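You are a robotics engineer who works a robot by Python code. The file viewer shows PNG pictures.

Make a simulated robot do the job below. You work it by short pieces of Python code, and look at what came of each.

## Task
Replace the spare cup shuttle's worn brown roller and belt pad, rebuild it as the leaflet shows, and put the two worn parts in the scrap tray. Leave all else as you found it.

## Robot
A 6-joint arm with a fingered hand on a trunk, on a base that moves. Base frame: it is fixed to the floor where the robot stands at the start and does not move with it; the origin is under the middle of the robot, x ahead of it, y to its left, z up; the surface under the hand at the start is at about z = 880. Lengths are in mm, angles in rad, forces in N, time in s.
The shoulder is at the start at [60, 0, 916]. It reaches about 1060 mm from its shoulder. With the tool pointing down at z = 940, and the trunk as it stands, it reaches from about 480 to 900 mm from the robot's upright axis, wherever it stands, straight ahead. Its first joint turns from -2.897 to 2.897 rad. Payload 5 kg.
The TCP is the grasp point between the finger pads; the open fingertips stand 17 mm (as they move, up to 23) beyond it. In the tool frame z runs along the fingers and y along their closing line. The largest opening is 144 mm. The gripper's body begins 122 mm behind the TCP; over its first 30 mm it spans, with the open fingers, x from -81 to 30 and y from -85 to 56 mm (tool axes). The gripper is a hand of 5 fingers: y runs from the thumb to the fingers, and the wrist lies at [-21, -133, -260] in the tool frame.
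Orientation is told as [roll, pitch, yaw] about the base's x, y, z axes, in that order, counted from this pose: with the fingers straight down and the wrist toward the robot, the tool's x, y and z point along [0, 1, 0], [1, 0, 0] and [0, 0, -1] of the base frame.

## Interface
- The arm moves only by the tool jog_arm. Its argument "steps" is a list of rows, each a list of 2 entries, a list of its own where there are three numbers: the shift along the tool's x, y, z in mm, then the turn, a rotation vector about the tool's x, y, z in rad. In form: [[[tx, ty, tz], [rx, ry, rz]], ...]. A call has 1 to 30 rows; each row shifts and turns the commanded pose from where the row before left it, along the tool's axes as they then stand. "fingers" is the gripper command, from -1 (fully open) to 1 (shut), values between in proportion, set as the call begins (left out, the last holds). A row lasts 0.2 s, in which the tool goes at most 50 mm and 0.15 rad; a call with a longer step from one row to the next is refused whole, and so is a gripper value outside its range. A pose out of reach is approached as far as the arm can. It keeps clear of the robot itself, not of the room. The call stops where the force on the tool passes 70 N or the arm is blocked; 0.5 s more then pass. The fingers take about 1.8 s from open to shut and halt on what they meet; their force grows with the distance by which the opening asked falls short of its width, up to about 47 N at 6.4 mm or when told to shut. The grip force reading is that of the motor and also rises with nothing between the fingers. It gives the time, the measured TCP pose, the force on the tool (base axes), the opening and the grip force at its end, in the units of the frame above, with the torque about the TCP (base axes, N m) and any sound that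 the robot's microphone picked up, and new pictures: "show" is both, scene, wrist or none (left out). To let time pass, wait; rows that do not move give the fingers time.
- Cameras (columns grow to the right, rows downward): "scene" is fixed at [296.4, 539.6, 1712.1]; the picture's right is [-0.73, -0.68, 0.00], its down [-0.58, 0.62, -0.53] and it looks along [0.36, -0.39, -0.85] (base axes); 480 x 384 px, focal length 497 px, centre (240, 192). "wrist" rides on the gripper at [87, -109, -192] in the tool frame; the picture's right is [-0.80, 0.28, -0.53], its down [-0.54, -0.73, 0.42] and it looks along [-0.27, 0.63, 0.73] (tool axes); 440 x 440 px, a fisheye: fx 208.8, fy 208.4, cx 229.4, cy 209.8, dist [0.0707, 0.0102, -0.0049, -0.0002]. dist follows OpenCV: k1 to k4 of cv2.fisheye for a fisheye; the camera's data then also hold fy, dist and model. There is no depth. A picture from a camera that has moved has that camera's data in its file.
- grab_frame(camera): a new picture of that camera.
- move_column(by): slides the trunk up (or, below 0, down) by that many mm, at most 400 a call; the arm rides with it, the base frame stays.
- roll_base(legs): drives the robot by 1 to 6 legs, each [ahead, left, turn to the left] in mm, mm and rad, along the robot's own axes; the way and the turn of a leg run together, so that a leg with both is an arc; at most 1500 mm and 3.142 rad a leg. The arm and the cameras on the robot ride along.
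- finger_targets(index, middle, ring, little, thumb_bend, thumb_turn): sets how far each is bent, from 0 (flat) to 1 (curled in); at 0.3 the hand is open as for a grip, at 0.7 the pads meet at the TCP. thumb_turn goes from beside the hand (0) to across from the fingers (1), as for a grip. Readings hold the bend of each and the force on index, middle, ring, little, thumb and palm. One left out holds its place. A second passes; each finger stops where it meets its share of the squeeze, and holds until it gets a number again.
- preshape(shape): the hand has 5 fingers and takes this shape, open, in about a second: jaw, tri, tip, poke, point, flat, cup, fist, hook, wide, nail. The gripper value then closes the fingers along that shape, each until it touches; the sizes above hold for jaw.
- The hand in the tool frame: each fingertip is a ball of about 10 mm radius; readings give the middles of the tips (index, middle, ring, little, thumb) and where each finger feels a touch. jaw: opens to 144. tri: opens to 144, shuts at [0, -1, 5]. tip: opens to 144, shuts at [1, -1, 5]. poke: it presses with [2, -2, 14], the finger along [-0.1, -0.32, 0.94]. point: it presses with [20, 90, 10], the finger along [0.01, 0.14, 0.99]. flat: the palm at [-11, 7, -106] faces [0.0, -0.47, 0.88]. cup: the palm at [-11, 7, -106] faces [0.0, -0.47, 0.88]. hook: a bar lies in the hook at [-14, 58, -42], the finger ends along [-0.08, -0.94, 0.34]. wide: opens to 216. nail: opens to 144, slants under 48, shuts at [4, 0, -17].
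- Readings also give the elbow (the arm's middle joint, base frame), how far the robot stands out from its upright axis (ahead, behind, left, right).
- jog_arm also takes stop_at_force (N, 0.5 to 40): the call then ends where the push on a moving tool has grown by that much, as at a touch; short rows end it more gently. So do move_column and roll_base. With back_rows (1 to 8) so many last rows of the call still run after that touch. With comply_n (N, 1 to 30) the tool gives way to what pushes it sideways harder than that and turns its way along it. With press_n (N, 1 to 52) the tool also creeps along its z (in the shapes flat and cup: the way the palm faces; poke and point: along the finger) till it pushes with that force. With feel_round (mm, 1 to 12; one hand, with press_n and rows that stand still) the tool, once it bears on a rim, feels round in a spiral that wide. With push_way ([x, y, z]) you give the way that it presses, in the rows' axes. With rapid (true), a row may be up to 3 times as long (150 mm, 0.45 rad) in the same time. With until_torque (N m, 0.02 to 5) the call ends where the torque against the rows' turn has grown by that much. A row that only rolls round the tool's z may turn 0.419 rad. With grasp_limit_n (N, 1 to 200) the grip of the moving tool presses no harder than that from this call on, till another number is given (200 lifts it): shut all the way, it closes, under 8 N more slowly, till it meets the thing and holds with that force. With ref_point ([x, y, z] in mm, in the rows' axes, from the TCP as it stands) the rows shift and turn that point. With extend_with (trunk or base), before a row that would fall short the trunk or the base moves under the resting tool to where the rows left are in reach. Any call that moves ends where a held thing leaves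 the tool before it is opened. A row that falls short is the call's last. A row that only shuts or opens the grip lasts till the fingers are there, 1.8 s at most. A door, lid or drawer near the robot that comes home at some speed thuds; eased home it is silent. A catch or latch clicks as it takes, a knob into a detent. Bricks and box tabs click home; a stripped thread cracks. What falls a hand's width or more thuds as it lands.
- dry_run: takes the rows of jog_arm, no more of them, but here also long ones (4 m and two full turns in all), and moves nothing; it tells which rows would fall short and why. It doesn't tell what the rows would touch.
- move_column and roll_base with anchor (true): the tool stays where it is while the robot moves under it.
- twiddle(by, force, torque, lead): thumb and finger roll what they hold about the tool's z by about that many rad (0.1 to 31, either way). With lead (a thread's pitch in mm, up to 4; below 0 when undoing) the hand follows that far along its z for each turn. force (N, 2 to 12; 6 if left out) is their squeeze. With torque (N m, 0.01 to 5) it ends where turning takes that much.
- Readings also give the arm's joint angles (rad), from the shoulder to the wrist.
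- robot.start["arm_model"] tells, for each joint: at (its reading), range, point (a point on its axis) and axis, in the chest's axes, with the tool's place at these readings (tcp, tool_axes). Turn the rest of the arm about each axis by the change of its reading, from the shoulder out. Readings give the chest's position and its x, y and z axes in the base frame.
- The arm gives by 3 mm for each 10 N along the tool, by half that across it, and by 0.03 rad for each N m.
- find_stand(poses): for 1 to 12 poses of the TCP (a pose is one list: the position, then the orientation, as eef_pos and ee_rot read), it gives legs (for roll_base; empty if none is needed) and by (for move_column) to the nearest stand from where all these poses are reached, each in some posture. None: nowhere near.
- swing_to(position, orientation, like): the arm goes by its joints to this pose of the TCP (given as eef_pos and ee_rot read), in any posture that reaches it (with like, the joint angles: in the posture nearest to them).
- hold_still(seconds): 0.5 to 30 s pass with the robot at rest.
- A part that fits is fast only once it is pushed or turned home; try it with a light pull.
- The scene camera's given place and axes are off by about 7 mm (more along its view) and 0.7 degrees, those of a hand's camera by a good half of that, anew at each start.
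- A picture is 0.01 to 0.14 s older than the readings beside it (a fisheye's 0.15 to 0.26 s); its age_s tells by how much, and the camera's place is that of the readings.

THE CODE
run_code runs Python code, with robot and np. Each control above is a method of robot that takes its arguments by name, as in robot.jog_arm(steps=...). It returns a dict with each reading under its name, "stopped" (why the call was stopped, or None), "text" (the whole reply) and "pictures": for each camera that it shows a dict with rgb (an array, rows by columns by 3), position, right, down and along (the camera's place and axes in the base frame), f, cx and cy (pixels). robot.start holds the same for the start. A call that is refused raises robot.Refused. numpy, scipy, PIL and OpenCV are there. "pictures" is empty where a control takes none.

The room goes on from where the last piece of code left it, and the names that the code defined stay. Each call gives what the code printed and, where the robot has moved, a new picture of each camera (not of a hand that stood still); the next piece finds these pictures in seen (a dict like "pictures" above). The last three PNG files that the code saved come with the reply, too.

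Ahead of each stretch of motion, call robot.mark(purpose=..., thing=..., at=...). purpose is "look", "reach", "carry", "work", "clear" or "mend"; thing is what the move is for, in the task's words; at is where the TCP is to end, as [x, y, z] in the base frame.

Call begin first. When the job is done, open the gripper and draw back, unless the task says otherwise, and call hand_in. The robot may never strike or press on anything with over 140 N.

Request:
begin()

```text
The code runs in /workdir/runs/start0.
time_s: 0.0
eef_pos: [460.3, -122.2, 1005.9]
ee_rot: [0.0, -0.002, -0.002]
force: [0.6, 0.9, 0.7]
ft_torque: [0.01, 0.01, 0.01]
gripper_width: 143.6
grip_force: 0.0
shape: jaw
bend: [0.3, 0.3, 0.3, 0.3, 0.3, 0.97]
finger forces: [0.1, 0.0, 0.0, 0.0, 0.0, 0.1]
fingertips: [[9.5, 80.7, 4.6], [-15.3, 81.4, 5.9], [-38.7, 83.2, 0.1], [-61.3, 80.1, -25.3], [-0.7, -83.2, 3.6]]
joint angles: [0.49, -0.422, 0.0, 2.058, 0.052, 1.112, -0.915]
elbow: [-33.8, 50.9, 1255.0]
trunk travel left (down, up): [-325.0, 265.0]
robot x, y, heading: [-0.4, 2.9, -0.001]
stands out: [568.0, 319.0, 319.0, 319.0]
chest position: [0.7, 0.5, 914.6]
chest axes: [[1.0, 0.0, -0.0002], [0.0, 1.0, -0.0002], [0.0002, 0.0002, 1.0]]
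at 0 s; pictures: scene, wrist
```

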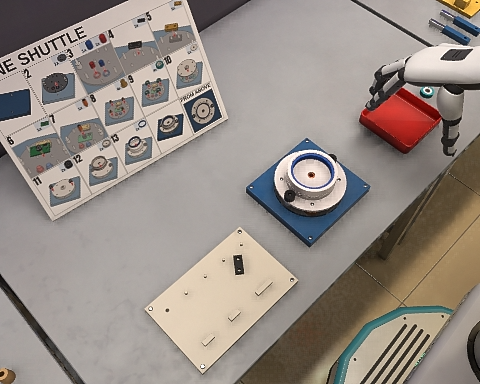

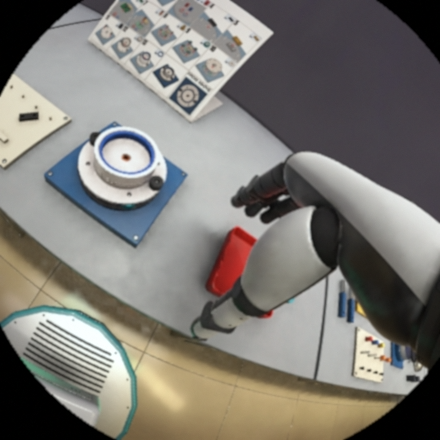

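```python
from PIL import Image
import cv2, os
print(robot.start.keys())
print(robot.start['arm_model'])
for k,p in robot.start['pictures'].items():
    print(k,{a:b for a,b in p.items() if a!='rgb'})
def crop(img,box,s,name):
    im=Image.fromarray(img).crop(box)
    im=im.resize((int(im.width*s),int(im.height*s)),Image.LANCZOS); im.save(name)
S=robot.start['pictures']['scene']['rgb']
crop(S,(0,0,240,230),5,'a.png')
crop(S,(130,120,390,384),4.5,'b.png')
crop(S,(340,0,480,170),6,'c.png')
print(os.getcwd(),os.listdir('.'))
```

```text
dict_keys(['stopped', 'text', 'time_s', 'eef_pos', 'ee_rot', 'force', 'ft_torque', 'gripper_width', 'grip_force', 'shape', 'bend', 'finger forces', 'fingertips', 'joint angles', 'elbow', 'trunk travel left (down, up)', 'robot x, y, heading', 'stands out', 'chest position', 'chest axes', 'pictures', 'arm_model'])
{'at': [0.48956, -0.42185, 0.0, 2.05774, 0.05271, 1.1123, -0.91508], 'range': [[-2.86234, 2.86234], [-1.46608, 2.05949], [0.0, 0.0], [0.03491, 2.56563], [-2.86234, 2.86234], [-2.86234, 2.86234], [-3.00197, 3.00197]], 'point': [[59.9, -0.1, -171.4], [59.9, -0.2, 0.3], [21.5, 20.2, 97.1], [-36.5, 51.1, 339.0], [81.4, -11.7, 369.5], [327.1, -142.7, 351.4], [369.2, -142.7, 295.5]], 'axis': [[0.0002, 0.0002, -1.0], [0.4703, 0.8825, 0.0002], [0.0, 0.0, 0.0], [0.4703, 0.8825, 0.0002], [0.8807, -0.4692, -0.065], [0.8497, 0.527, 0.0132], [0.6015, -0.0008, -0.7989]], 'slides': [False, False, False, False, False, False, False], 'tcp': [460.3, -121.6, 91.1], 'tool_axes': [[0.0011, 1.0, -0.0002], [1.0, -0.0011, -0.0004], [-0.0004, -0.0002, -1.0]]}
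scene {'position': array([ 296.4,  539.6, 1712.1]), 'right': array([-0.7322, -0.681 ,  0.    ]), 'down': array([-0.5793,  0.6228, -0.5259]), 'along': array([ 0.3581, -0.3851, -0.8506]), 'f': 497.4, 'cx': 240.0, 'cy': 192.0, 'age_s': 0.04}
wrist {'position': array([ 351.8,  -33.2, 1198.1]), 'right': array([ 0.2829, -0.7957,  0.5356]), 'down': array([-0.7252, -0.5429, -0.4235]), 'along': array([ 0.6277, -0.2687, -0.7306]), 'f': 208.8, 'cx': 229.4, 'cy': 209.8, 'fy': 208.4, 'dist': array([ 0.0707,  0.0102, -0.0049, -0.0002]), 'model': 'fisheye', 'age_s': 0.223}
/workdir/runs/start0 ['now.json', '.link', '.new', 'a.png', '.mark', 'c.png', '.shown', 'printed.txt', 'pics', 'b.png']
at 0 s; pictures: a.png, b.png, c.png
```

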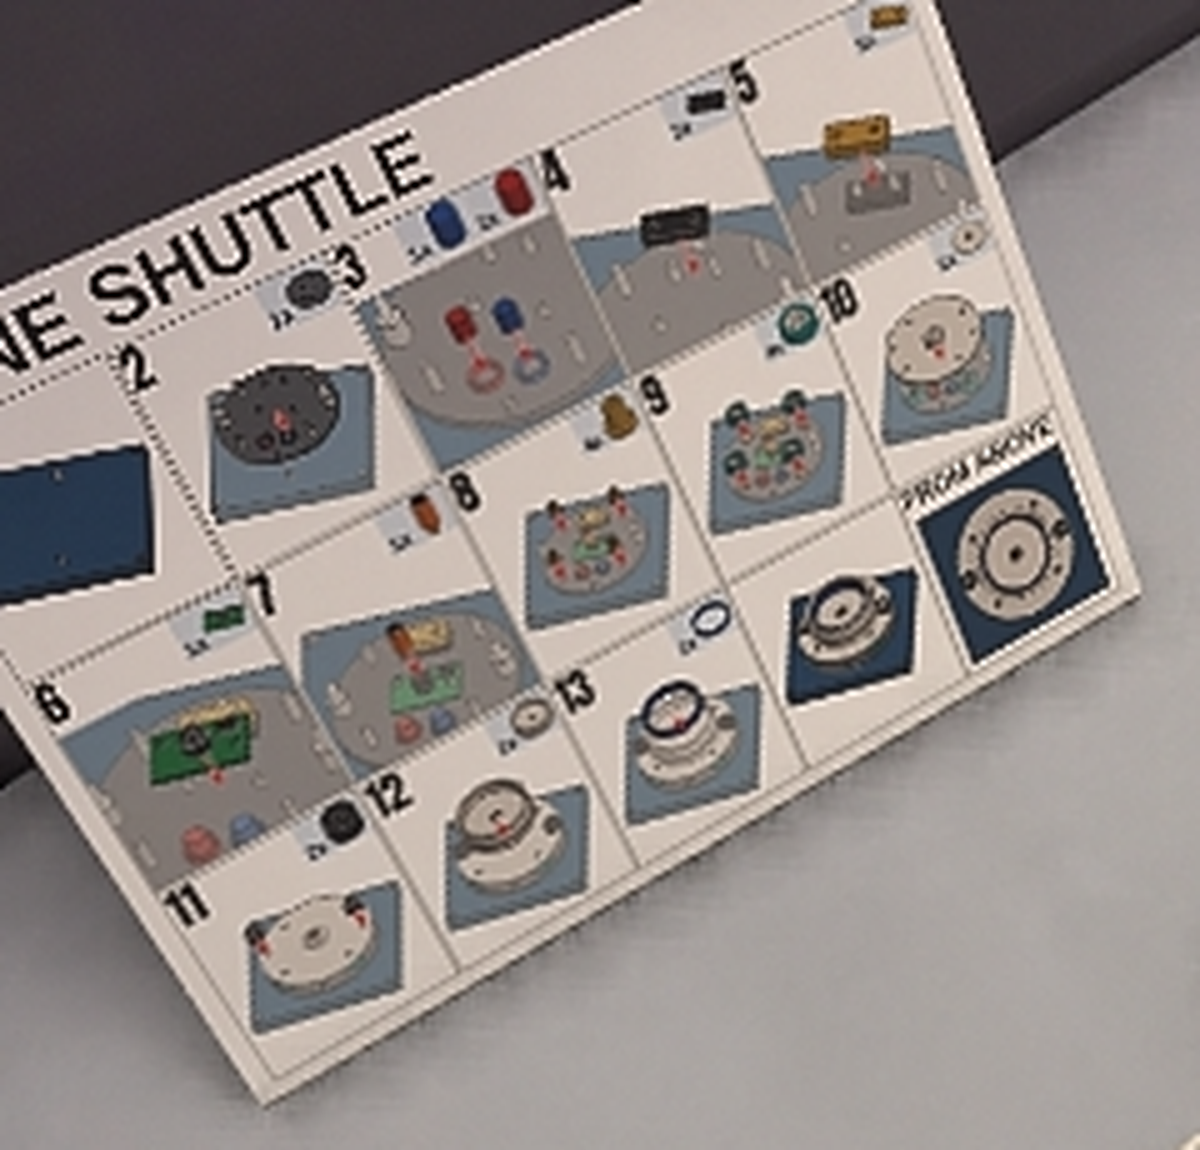

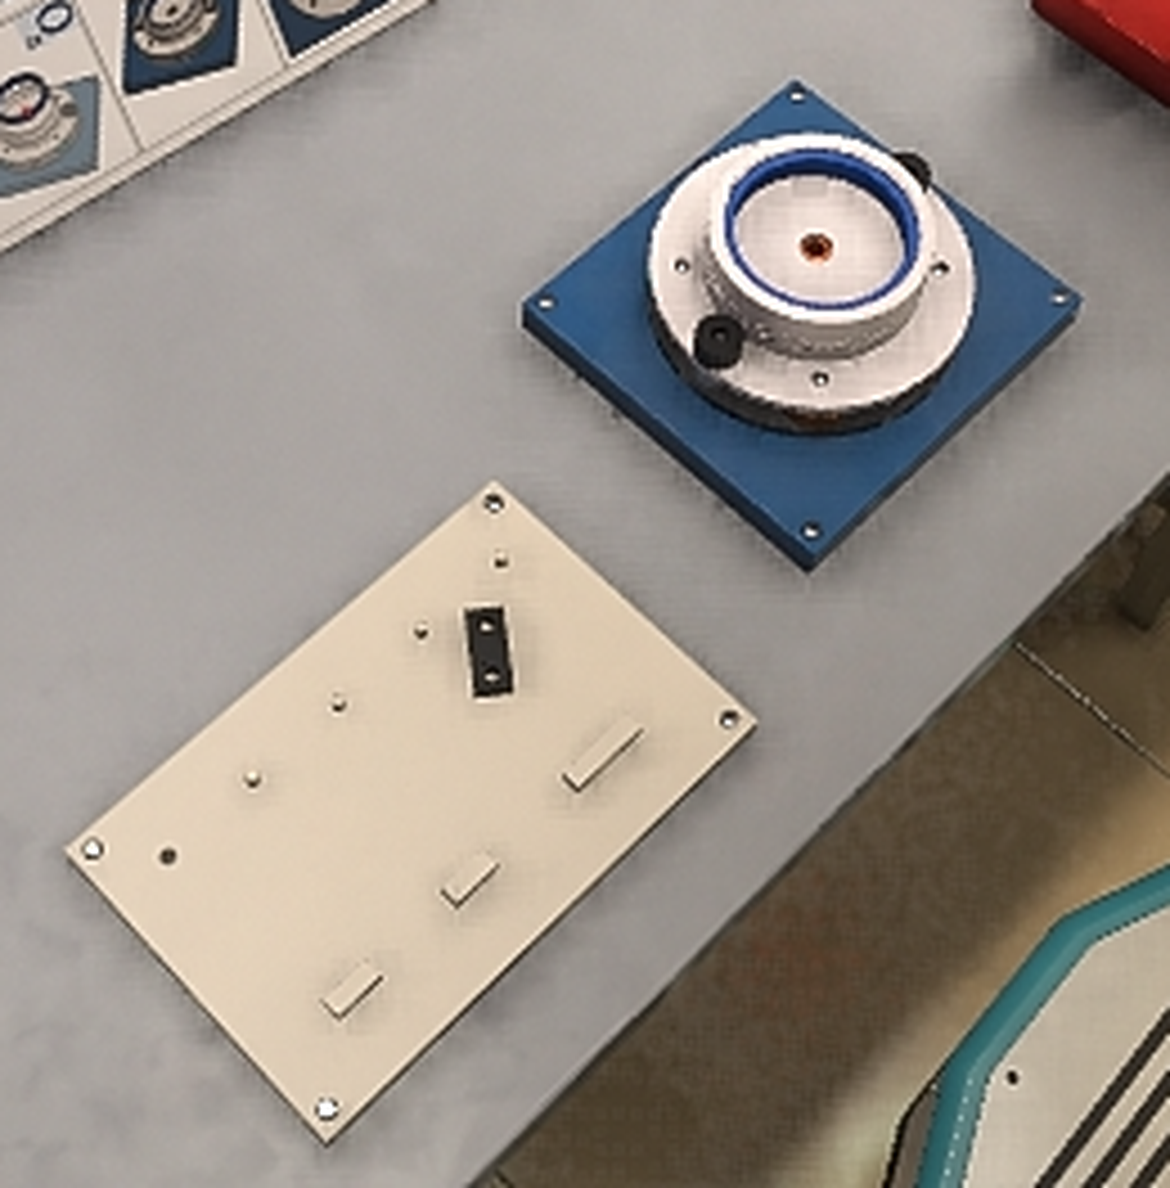

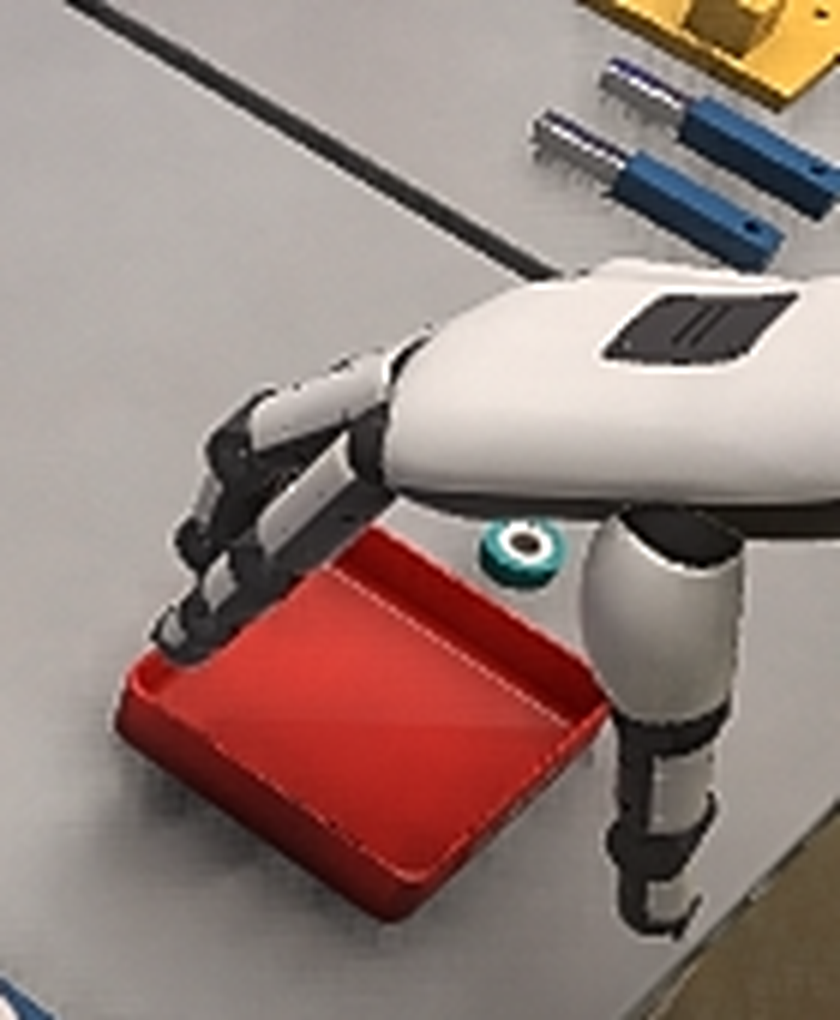

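```python
def avg(cam,n=8):
    fr=[robot.grab_frame(camera=cam) for _ in range(n)]
    ps=[f['pictures'][cam] for f in fr]
    p=dict(ps[-1]); p['rgb']=np.mean([q['rgb'].astype(np.float32) for q in ps],0).round().astype(np.uint8)
    p['std']=np.std([q['rgb'].astype(np.float32) for q in ps],0).mean()
    return p
S0=avg('scene',12); W0=avg('wrist',12)
print(S0['std'],W0['std'])
Image.fromarray(S0['rgb']).save('S0.png');Image.fromarray(W0['rgb']).save('W0.png')
crop(S0['rgb'],(60,0,200,110),9,'a.png')
crop(S0['rgb'],(0,90,140,225),9,'b.png')
crop(W0['rgb'],(0,0,280,260),4.5,'c.png')
```

```text
0.74896705 4.338085
at 0 s; pictures: a.png, b.png, c.png
```

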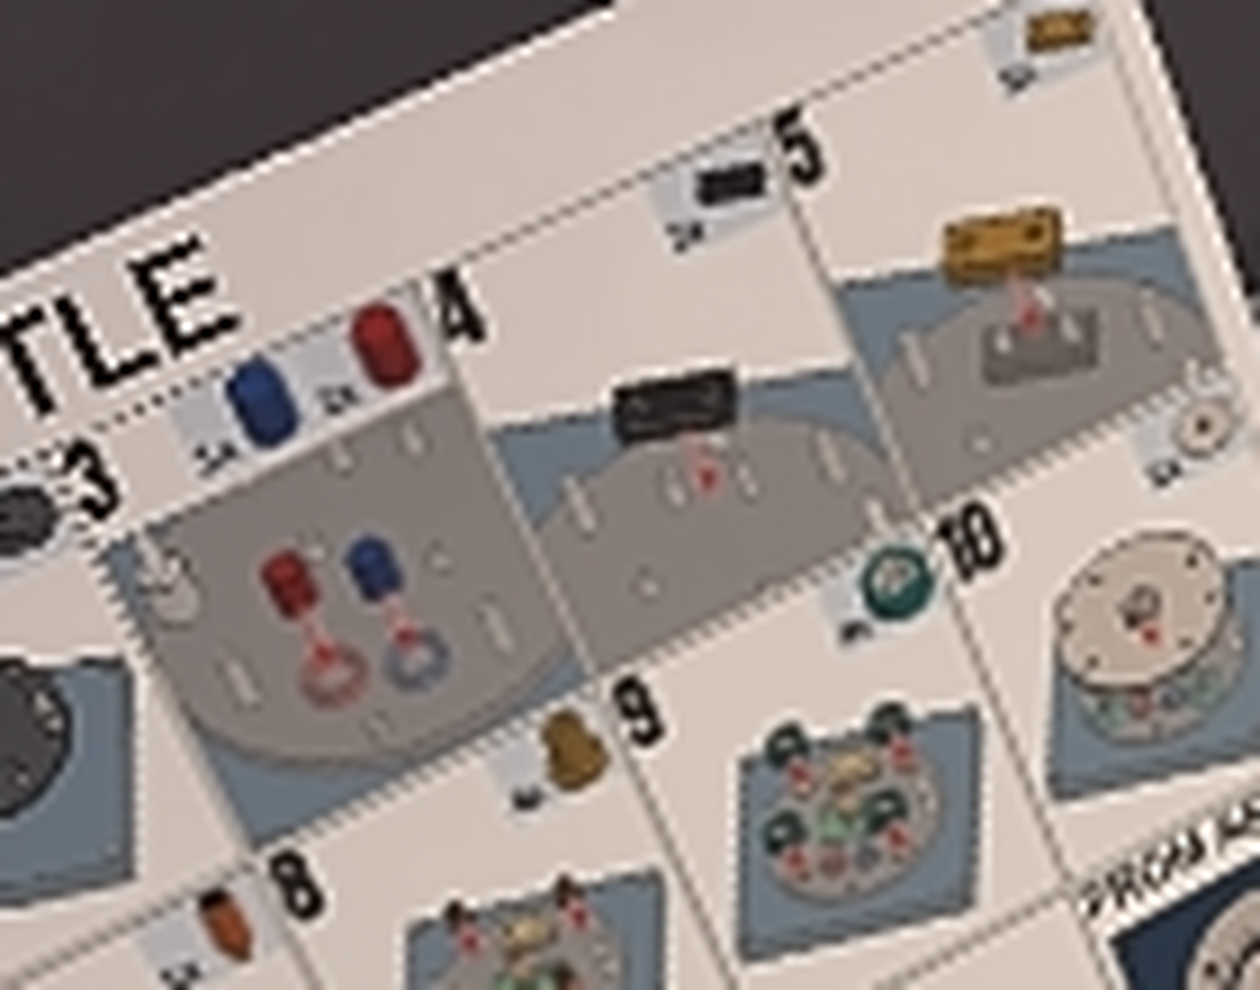

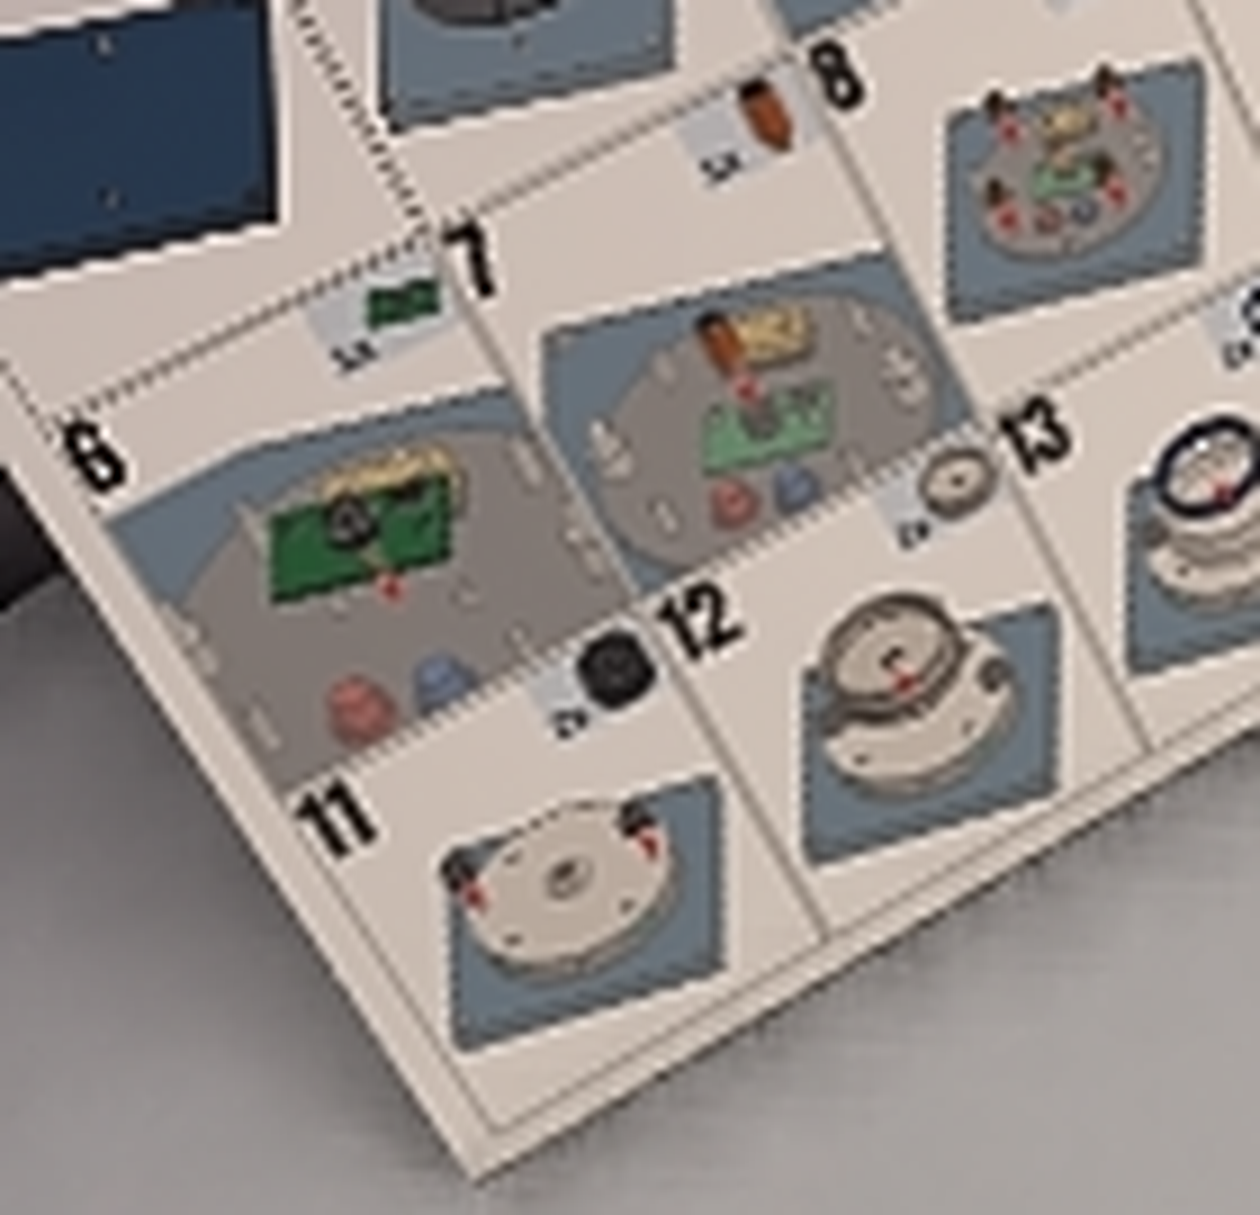

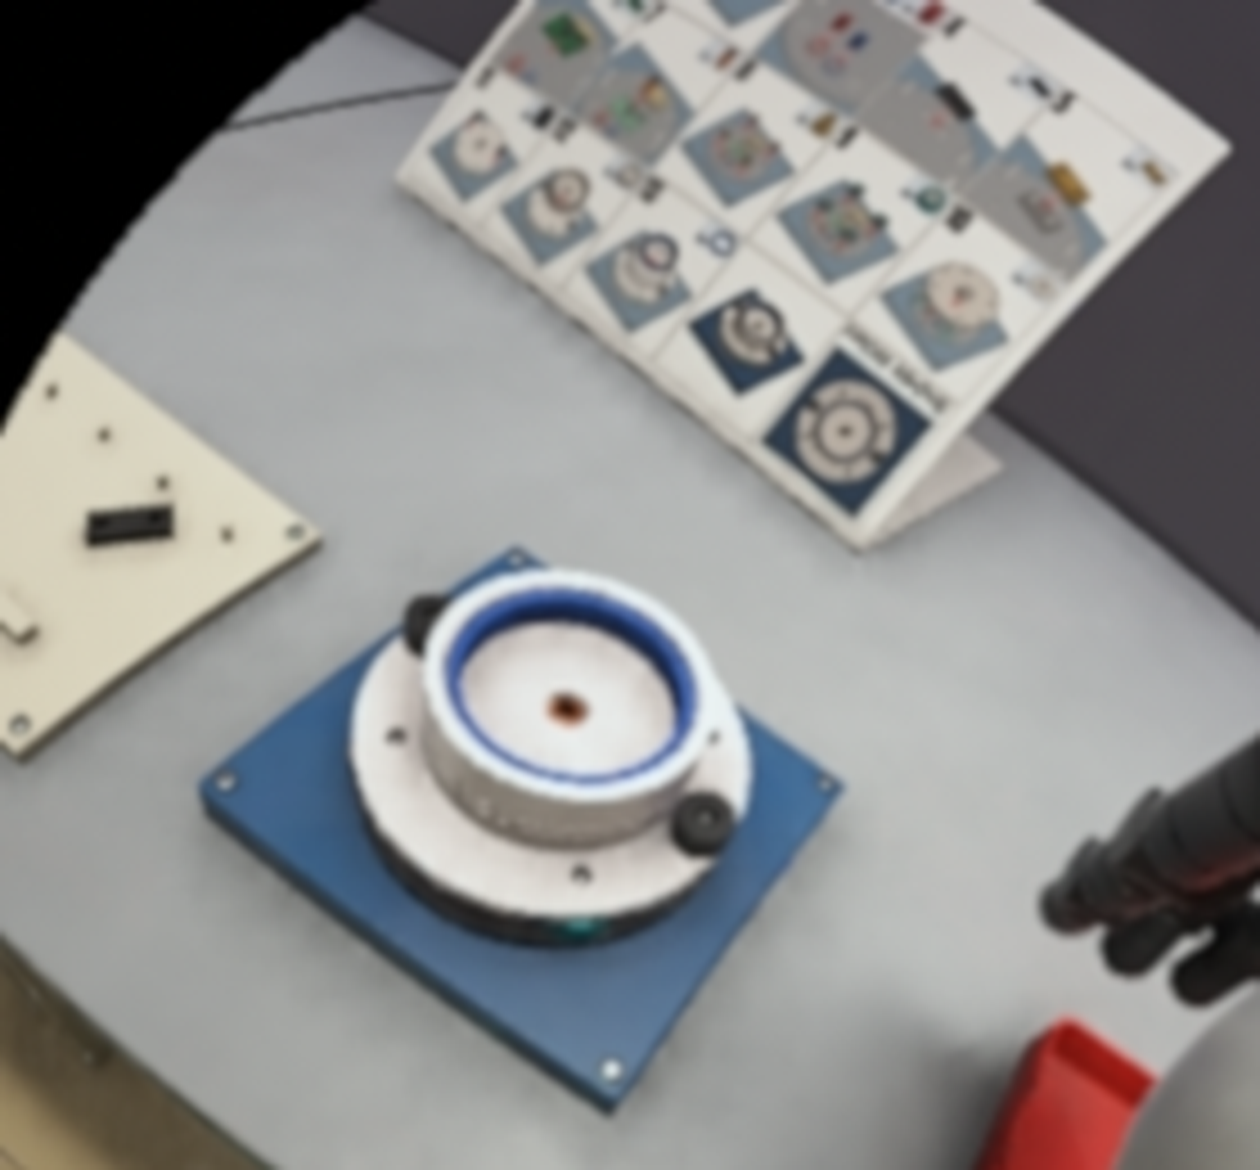

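```python
from scipy.spatial.transform import Rotation as Rot
from scipy.optimize import least_squares
from PIL import ImageDraw
np.set_printoptions(precision=2,suppress=True,linewidth=160)
def camR(p):
    M=np.stack([p['right'],p['down'],p['along']],1)
    U,_,Vt=np.linalg.svd(M); return U@Vt
def ray(p,u,v):
    x=(u-p['cx'])/p['f']; y=(v-p['cy'])/p.get('fy',p['f'])
    if p.get('model')=='fisheye':
        td=np.hypot(x,y); k=p['dist']; t=td
        for _ in range(20):
            f=t*(1+k[0]*t**2+k[1]*t**4+k[2]*t**6+k[3]*t**8)-td
            df=1+3*k[0]*t**2+5*k[1]*t**4+7*k[2]*t**6+9*k[3]*t**8
            t-=f/df
        d=np.array([np.sin(t)*x/max(td,1e-9),np.sin(t)*y/max(td,1e-9),np.cos(t)])
    else:
        d=np.array([x,y,1.]); d/=np.linalg.norm(d)
    return camR(p)@d
def proj(p,X):
    X=np.asarray(X,float); c=(X-p['position'])@camR(p)
    if p.get('model')=='fisheye':
        r=np.hypot(c[...,0],c[...,1]); t=np.arctan2(r,c[...,2]); k=p['dist']
        td=t*(1+k[0]*t**2+k[1]*t**4+k[2]*t**6+k[3]*t**8); s=td/np.maximum(r,1e-9)
        return np.stack([p['cx']+p['f']*c[...,0]*s,p['cy']+p['fy']*c[...,1]*s],-1)
    return np.stack([p['cx']+p['f']*c[...,0]/c[...,2],p['cy']+p['f']*c[...,1]/c[...,2]],-1)
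def onz(p,u,v,z):
    d=ray(p,u,v); return p['position']+d*(z-p['position'][2])/d[2]
def tri(obs):
    A=np.zeros((3,3));b=np.zeros(3)
    for p,u,v in obs:
        d=ray(p,u,v); M=np.eye(3)-np.outer(d,d); A+=M; b+=M@p['position']
    X=np.linalg.solve(A,b); return X,[proj(p,X)-[u,v] for p,u,v in obs]
def ortho(p,xc,yc,z,half,s,name=None,grid=10,hy=None):
    # top view: image up = +x, image left = +y
    hy=hy or half
    n=int(2*half*s); m=int(2*hy*s)
    xs=xc+half-(np.arange(n)+.5)/s; ys=yc+hy-(np.arange(m)+.5)/s
    X=np.stack([np.repeat(xs[:,None],m,1),np.repeat(ys[None],n,0),np.full((n,m),z)],-1)
    uv=proj(p,X).astype(np.float32)
    im=cv2.remap(p['rgb'],uv[...,0],uv[...,1],cv2.INTER_CUBIC)
    im=Image.fromarray(im)
    if grid:
        d=ImageDraw.Draw(im)
        for x in np.arange(np.ceil((xc-half)/grid)*grid,xc+half,grid):
            r=(xc+half-x)*s; d.line([0,r,10,r],fill=(255,255,0)); d.text((12,r-5),'%d'%x,fill=(255,255,0))
            for y in np.arange(np.ceil((yc-hy)/grid)*grid,yc+hy,grid):
                c=(yc+hy-y)*s; d.ellipse([c-1,r-1,c+1,r+1],fill=(255,0,255))
        for y in np.arange(np.ceil((yc-hy)/grid)*grid,yc+hy,grid):
            c=(yc+hy-y)*s; d.line([c,0,c,10],fill=(255,255,0)); d.text((c-8,12),'%d'%y,fill=(255,255,0))
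    if name: im.save(name)
    return im
def c2p(box,s,x,y): return (box[0]+(x+.5)/s-.5, box[1]+(y+.5)/s-.5)
bs=(130,120); bw=(0,0)
pairs={'b_fr':((797,96),(827,784)),'b_fl':((546,302),(517,560)),'b_nl':((811,530),(226,782)),'b_nr':((1059,298),(612,1070)),
 'plunger':((816,246),(567,708)),'nutL':((718,335),None),'h_nl':((821,379),(397,736)),'h_nr':((940,268),(582,875)),
 'k_fr':((493,502),(295,532)),'k_nr':((729,718),(20,725)),'pin1':((501,558),(227,535))}
for k,(a,b) in pairs.items():
    if b: print(k,*tri([(S0,*c2p(bs,4.5,*a)),(W0,*c2p(bw,4.5,*b))]))
ortho(S0,580,130,885,260,1.6,'a.png',grid=50,hy=420)
ortho(W0,580,130,885,260,1.6,'b.png',grid=50,hy=420)
crop(W0['rgb'],(180,140,440,420),4,'c.png')
```

```text
b_fr [633.78 -29.26 877.5 ] [array([-0.22, -1.46]), array([-1.38,  0.71])]
b_fl [636.77 141.9  885.48] [array([0.04, 0.1 ]), array([ 0.09, -0.06])]
b_nl [479.57 150.02 884.22] [array([1.1 , 1.45]), array([ 1.53, -1.47])]
b_nr [476.1  -22.68 869.58] [array([0.38, 0.57]), array([ 0.58, -0.61])]
plunger [556.48  61.53 923.86] [array([-0.02, -0.07]), array([-0.07,  0.05])]
h_nl [517.21 103.92 909.58] [array([0.19, 0.35]), array([ 0.37, -0.3 ])]
h_nr [516.19  22.24 903.85] [array([0.1 , 0.21]), array([ 0.22, -0.18])]
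k_fr [588.25 226.91 877.27] [array([0.42, 0.84]), array([ 0.74, -0.54])]
k_nr [451.72 233.48 877.47] [array([1.72, 1.95]), array([ 1.99, -1.98])]
pin1 [566.44 244.69 879.54] [array([0.73, 1.31]), array([ 1.18, -0.89])]
at 0 s; pictures: a.png, b.png, c.png
```

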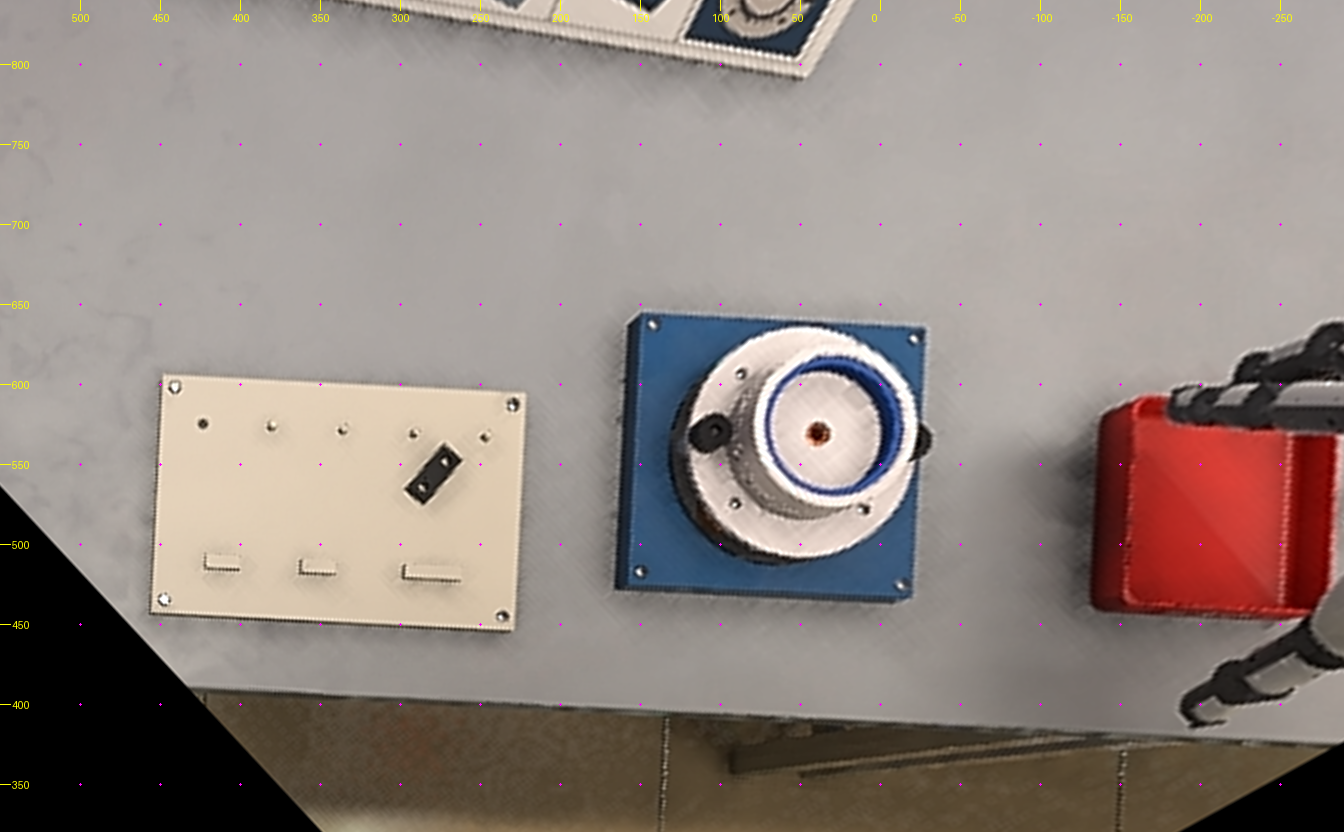

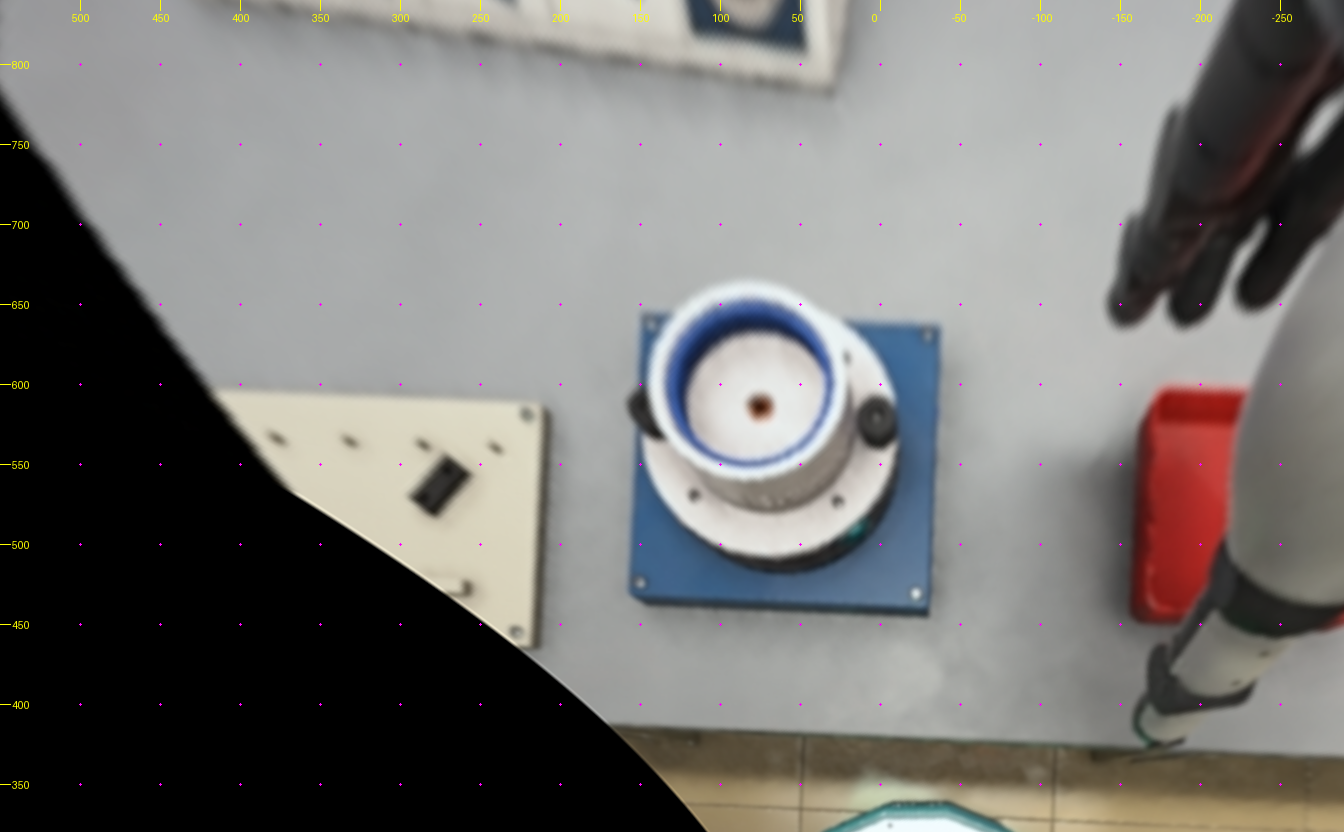

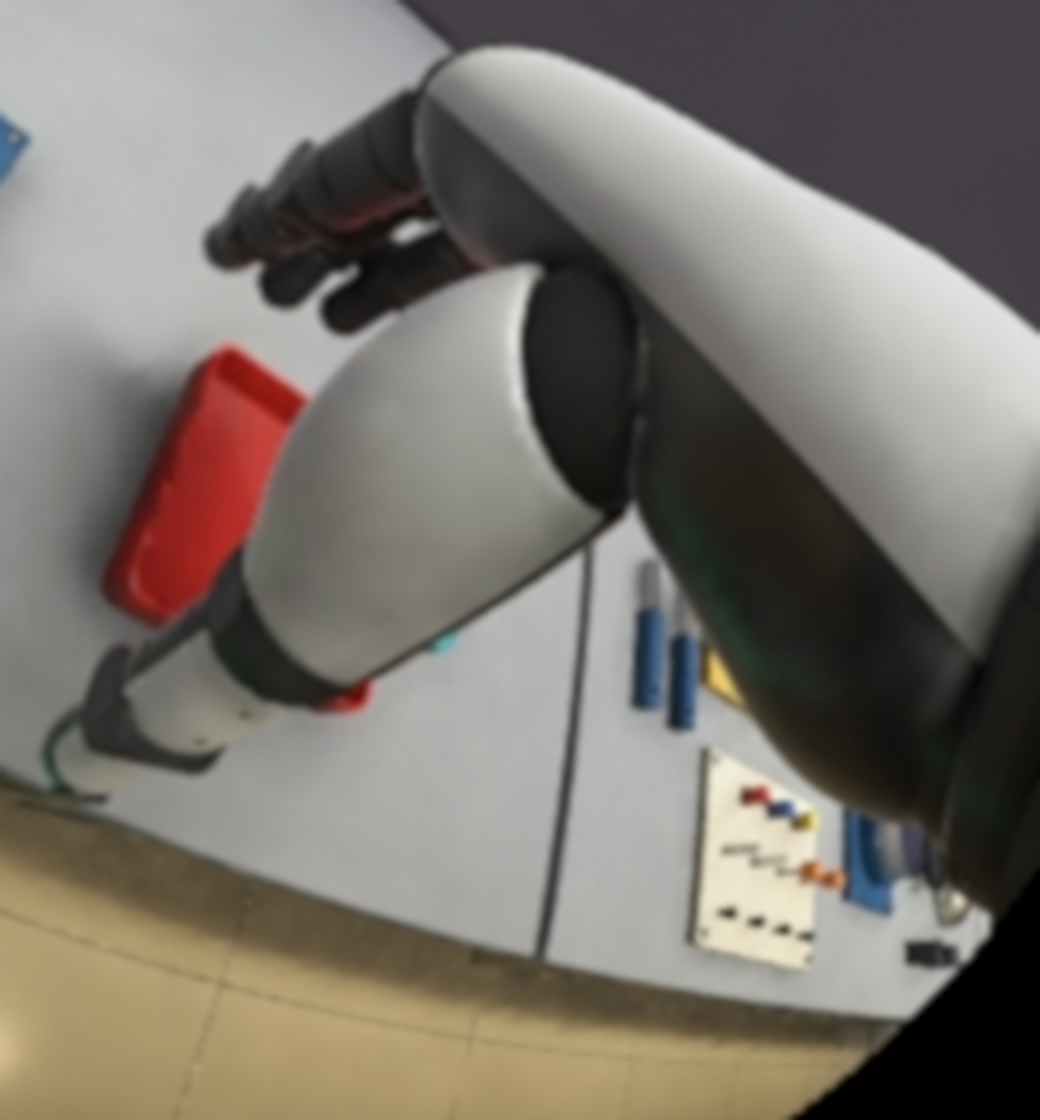

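```python
R0=np.array([[0,1,0],[1,0,0],[0,0,-1.]]).T
def Rof(rpy): return Rot.from_euler('xyz',rpy).as_matrix()@R0
def rpyof(R): return Rot.from_matrix(R@R0.T).as_euler('xyz')
class St: pass
st=St(); st.r=robot.start; st.p=np.array(robot.start['eef_pos'],float); st.R=Rof([0,0,0]); st.log=[]
def brief(r):
    ks=['time_s','eef_pos','ee_rot','force','ft_torque','gripper_width','grip_force','finger forces','fingertips','joint angles']
    print(' | '.join('%s %s'%(k,r.get(k)) for k in ks)); 
    if r.get('stopped'): print('STOPPED:',r['stopped'])
    known=set(robot.start.keys())
    ex={k:v for k,v in r.items() if k not in known}
    if ex: print(ex)
    for l in r['text'].split('\n'):
        if l.split(':')[0] not in known and l.split(':')[0] not in ex: print('  >',l)
def rows_from(poses,p0=None,R_0=None):
    p=st.p if p0 is None else p0; R=st.R if R_0 is None else R_0; rows=[]
    for q,Q in poses:
        rows.append([list(map(float,R.T@(q-p))),list(map(float,Rot.from_matrix(R.T@Q).as_rotvec()))]); p,R=q,Q
    return rows
def path(wps,rpy=None,vmax=40,wmax=0.12,blend=25,p0=None,R_0=None,rot_span=(0,1),n=None):
    p0=st.p if p0 is None else p0; Ra=st.R if R_0 is None else R_0
    P=[np.array(p0,float)]+[np.array(w,float) for w in wps]
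    pts=[P[0]]
    for i in range(1,len(P)-1):
        a,b,c=P[i-1],P[i],P[i+1]; la,lc=np.linalg.norm(b-a),np.linalg.norm(c-b)
        r=min(blend,la*(0.5 if i>1 else 0.8),lc*(0.5 if i<len(P)-2 else 0.8)); s=b+(a-b)/max(la,1e-9)*r; e=b+(c-b)/max(lc,1e-9)*r
        for t in np.linspace(0,1,12): pts.append((1-t)**2*s+2*t*(1-t)*b+t*t*e)
    pts.append(P[-1]); pts=np.array(pts)
    L=np.r_[0,np.cumsum(np.linalg.norm(np.diff(pts,axis=0),axis=1))]
    Rb=Ra if rpy is None else (Rof(rpy) if np.ndim(rpy)==1 else rpy)
    rv=Rot.from_matrix(Ra.T@Rb).as_rotvec(); ang=np.linalg.norm(rv)
    m=n or max(1,int(np.ceil(max(L[-1]/vmax,ang/wmax/(rot_span[1]-rot_span[0]))))+1)
    while True:
        w=np.minimum(1,np.minimum(np.arange(m)+1,m-np.arange(m))/2.5) if m>2 else np.ones(m)
        s=np.cumsum(w)/w.sum()
        if n or (L[-1]*w.max()/w.sum()<=vmax and ang*w.max()/w.sum()/(rot_span[1]-rot_span[0])<=wmax): break
        m+=1
    out=[]
    for t in s:
        q=np.array([np.interp(t*L[-1],L,pts[:,k]) for k in range(3)])
        u=np.clip((t-rot_span[0])/(rot_span[1]-rot_span[0]),0,1)
        out.append((q,Ra@Rot.from_rotvec(rv*u).as_matrix()))
    return out
def took(r,sync=False):
    st.r=r; st.log.append({k:v for k,v in r.items() if k!='pictures'})
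    if sync or r.get('stopped'):
        st.p=np.array(r['eef_pos'],float); st.R=Rof(r['ee_rot'])
    brief(r); return r
def run(poses,still=0,**kw):
    rows=rows_from(poses)+[[[0,0,0],[0,0,0]]]*still
    r=robot.jog_arm(steps=rows,**kw)
    if poses: st.p,st.R=poses[-1]
    return took(r,sync=any(k in kw for k in('press_n','comply_n')))
def go(wps,rpy=None,vmax=40,wmax=0.12,blend=25,rot_span=(0,1),still=0,n=None,**kw):
    return run(path(wps,rpy,vmax,wmax,blend,rot_span=rot_span,n=n),still=still,**kw)
def dry(wps,rpy=None,**kw):
    print(robot.dry_run(steps=rows_from(path(wps,rpy,**kw)))['text'])
V={'S0':S0,'W0':W0}; W0['r']=robot.start
def shot(name,n=8,cam='wrist'):
    p=avg(cam,n); p['r']=st.r; V[name]=p; return p
g=robot.grab_frame(camera='wrist'); print(g['text']); print({k:v for k,v in g['pictures']['wrist'].items() if k!='rgb'})
dry([[556,62,1005]],[0,0,0])
for y in(-1.2,-.8,0,.8,1.2): 
    print(y); dry([[556,62,1005],[556,62,900]],[0,0,y])
print(onz(S0,*c2p((340,0),6,523,542),888))
crop(S0['rgb'],(150,50,230,140),13,'a.png')
crop(S0['rgb'],(80,125,170,190),13,'b.png')
crop(S0['rgb'],(265,140,355,225),13,'c.png')
```

```text
taken
{'position': array([ 351.8,  -33.2, 1198.1]), 'right': array([ 0.28, -0.8 ,  0.54]), 'down': array([-0.73, -0.54, -0.42]), 'along': array([ 0.63, -0.27, -0.73]), 'f': 208.8, 'cx': 229.4, 'cy': 209.8, 'fy': 208.4, 'dist': array([ 0.07,  0.01, -0.  , -0.  ]), 'model': 'fisheye', 'age_s': 0.223}
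every row is in reach
fingertips at the last pose, as now bent (base frame): [[637.0, 72.0, 1001.0], [638.0, 47.0, 1000.0], [639.0, 24.0, 1006.0], [636.0, 2.0, 1032.0], [473.0, 63.0, 1003.0]]
-1.2
every row is in reach
fingertips at the last pose, as now bent (base frame): [[594.0, -9.0, 896.0], [571.0, -19.0, 895.0], [550.0, -29.0, 901.0], [528.0, -34.0, 927.0], [526.0, 140.0, 898.0]]
-0.8
every row is in reach
fingertips at the last pose, as now bent (base frame): [[619.0, 11.0, 896.0], [602.0, -7.0, 895.0], [586.0, -24.0, 901.0], [568.0, -37.0, 927.0], [499.0, 122.0, 898.0]]
0
every row is in reach
fingertips at the last pose, as now bent (base frame): [[637.0, 72.0, 896.0], [638.0, 47.0, 895.0], [639.0, 24.0, 901.0], [636.0, 2.0, 927.0], [473.0, 63.0, 898.0]]
0.8
every row is in reach
fingertips at the last pose, as now bent (base frame): [[606.0, 127.0, 896.0], [625.0, 110.0, 895.0], [642.0, 95.0, 901.0], [656.0, 78.0, 927.0], [498.0, 3.0, 898.0]]
1.2
every row is in reach
fingertips at the last pose, as now bent (base frame): [[577.0, 141.0, 896.0], [601.0, 133.0, 895.0], [623.0, 126.0, 901.0], [642.0, 115.0, 927.0], [526.0, -15.0, 898.0]]
[ 520.66 -313.33  888.  ]
at 0 s; pictures: scene, wrist, a.png, b.png, c.png
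```

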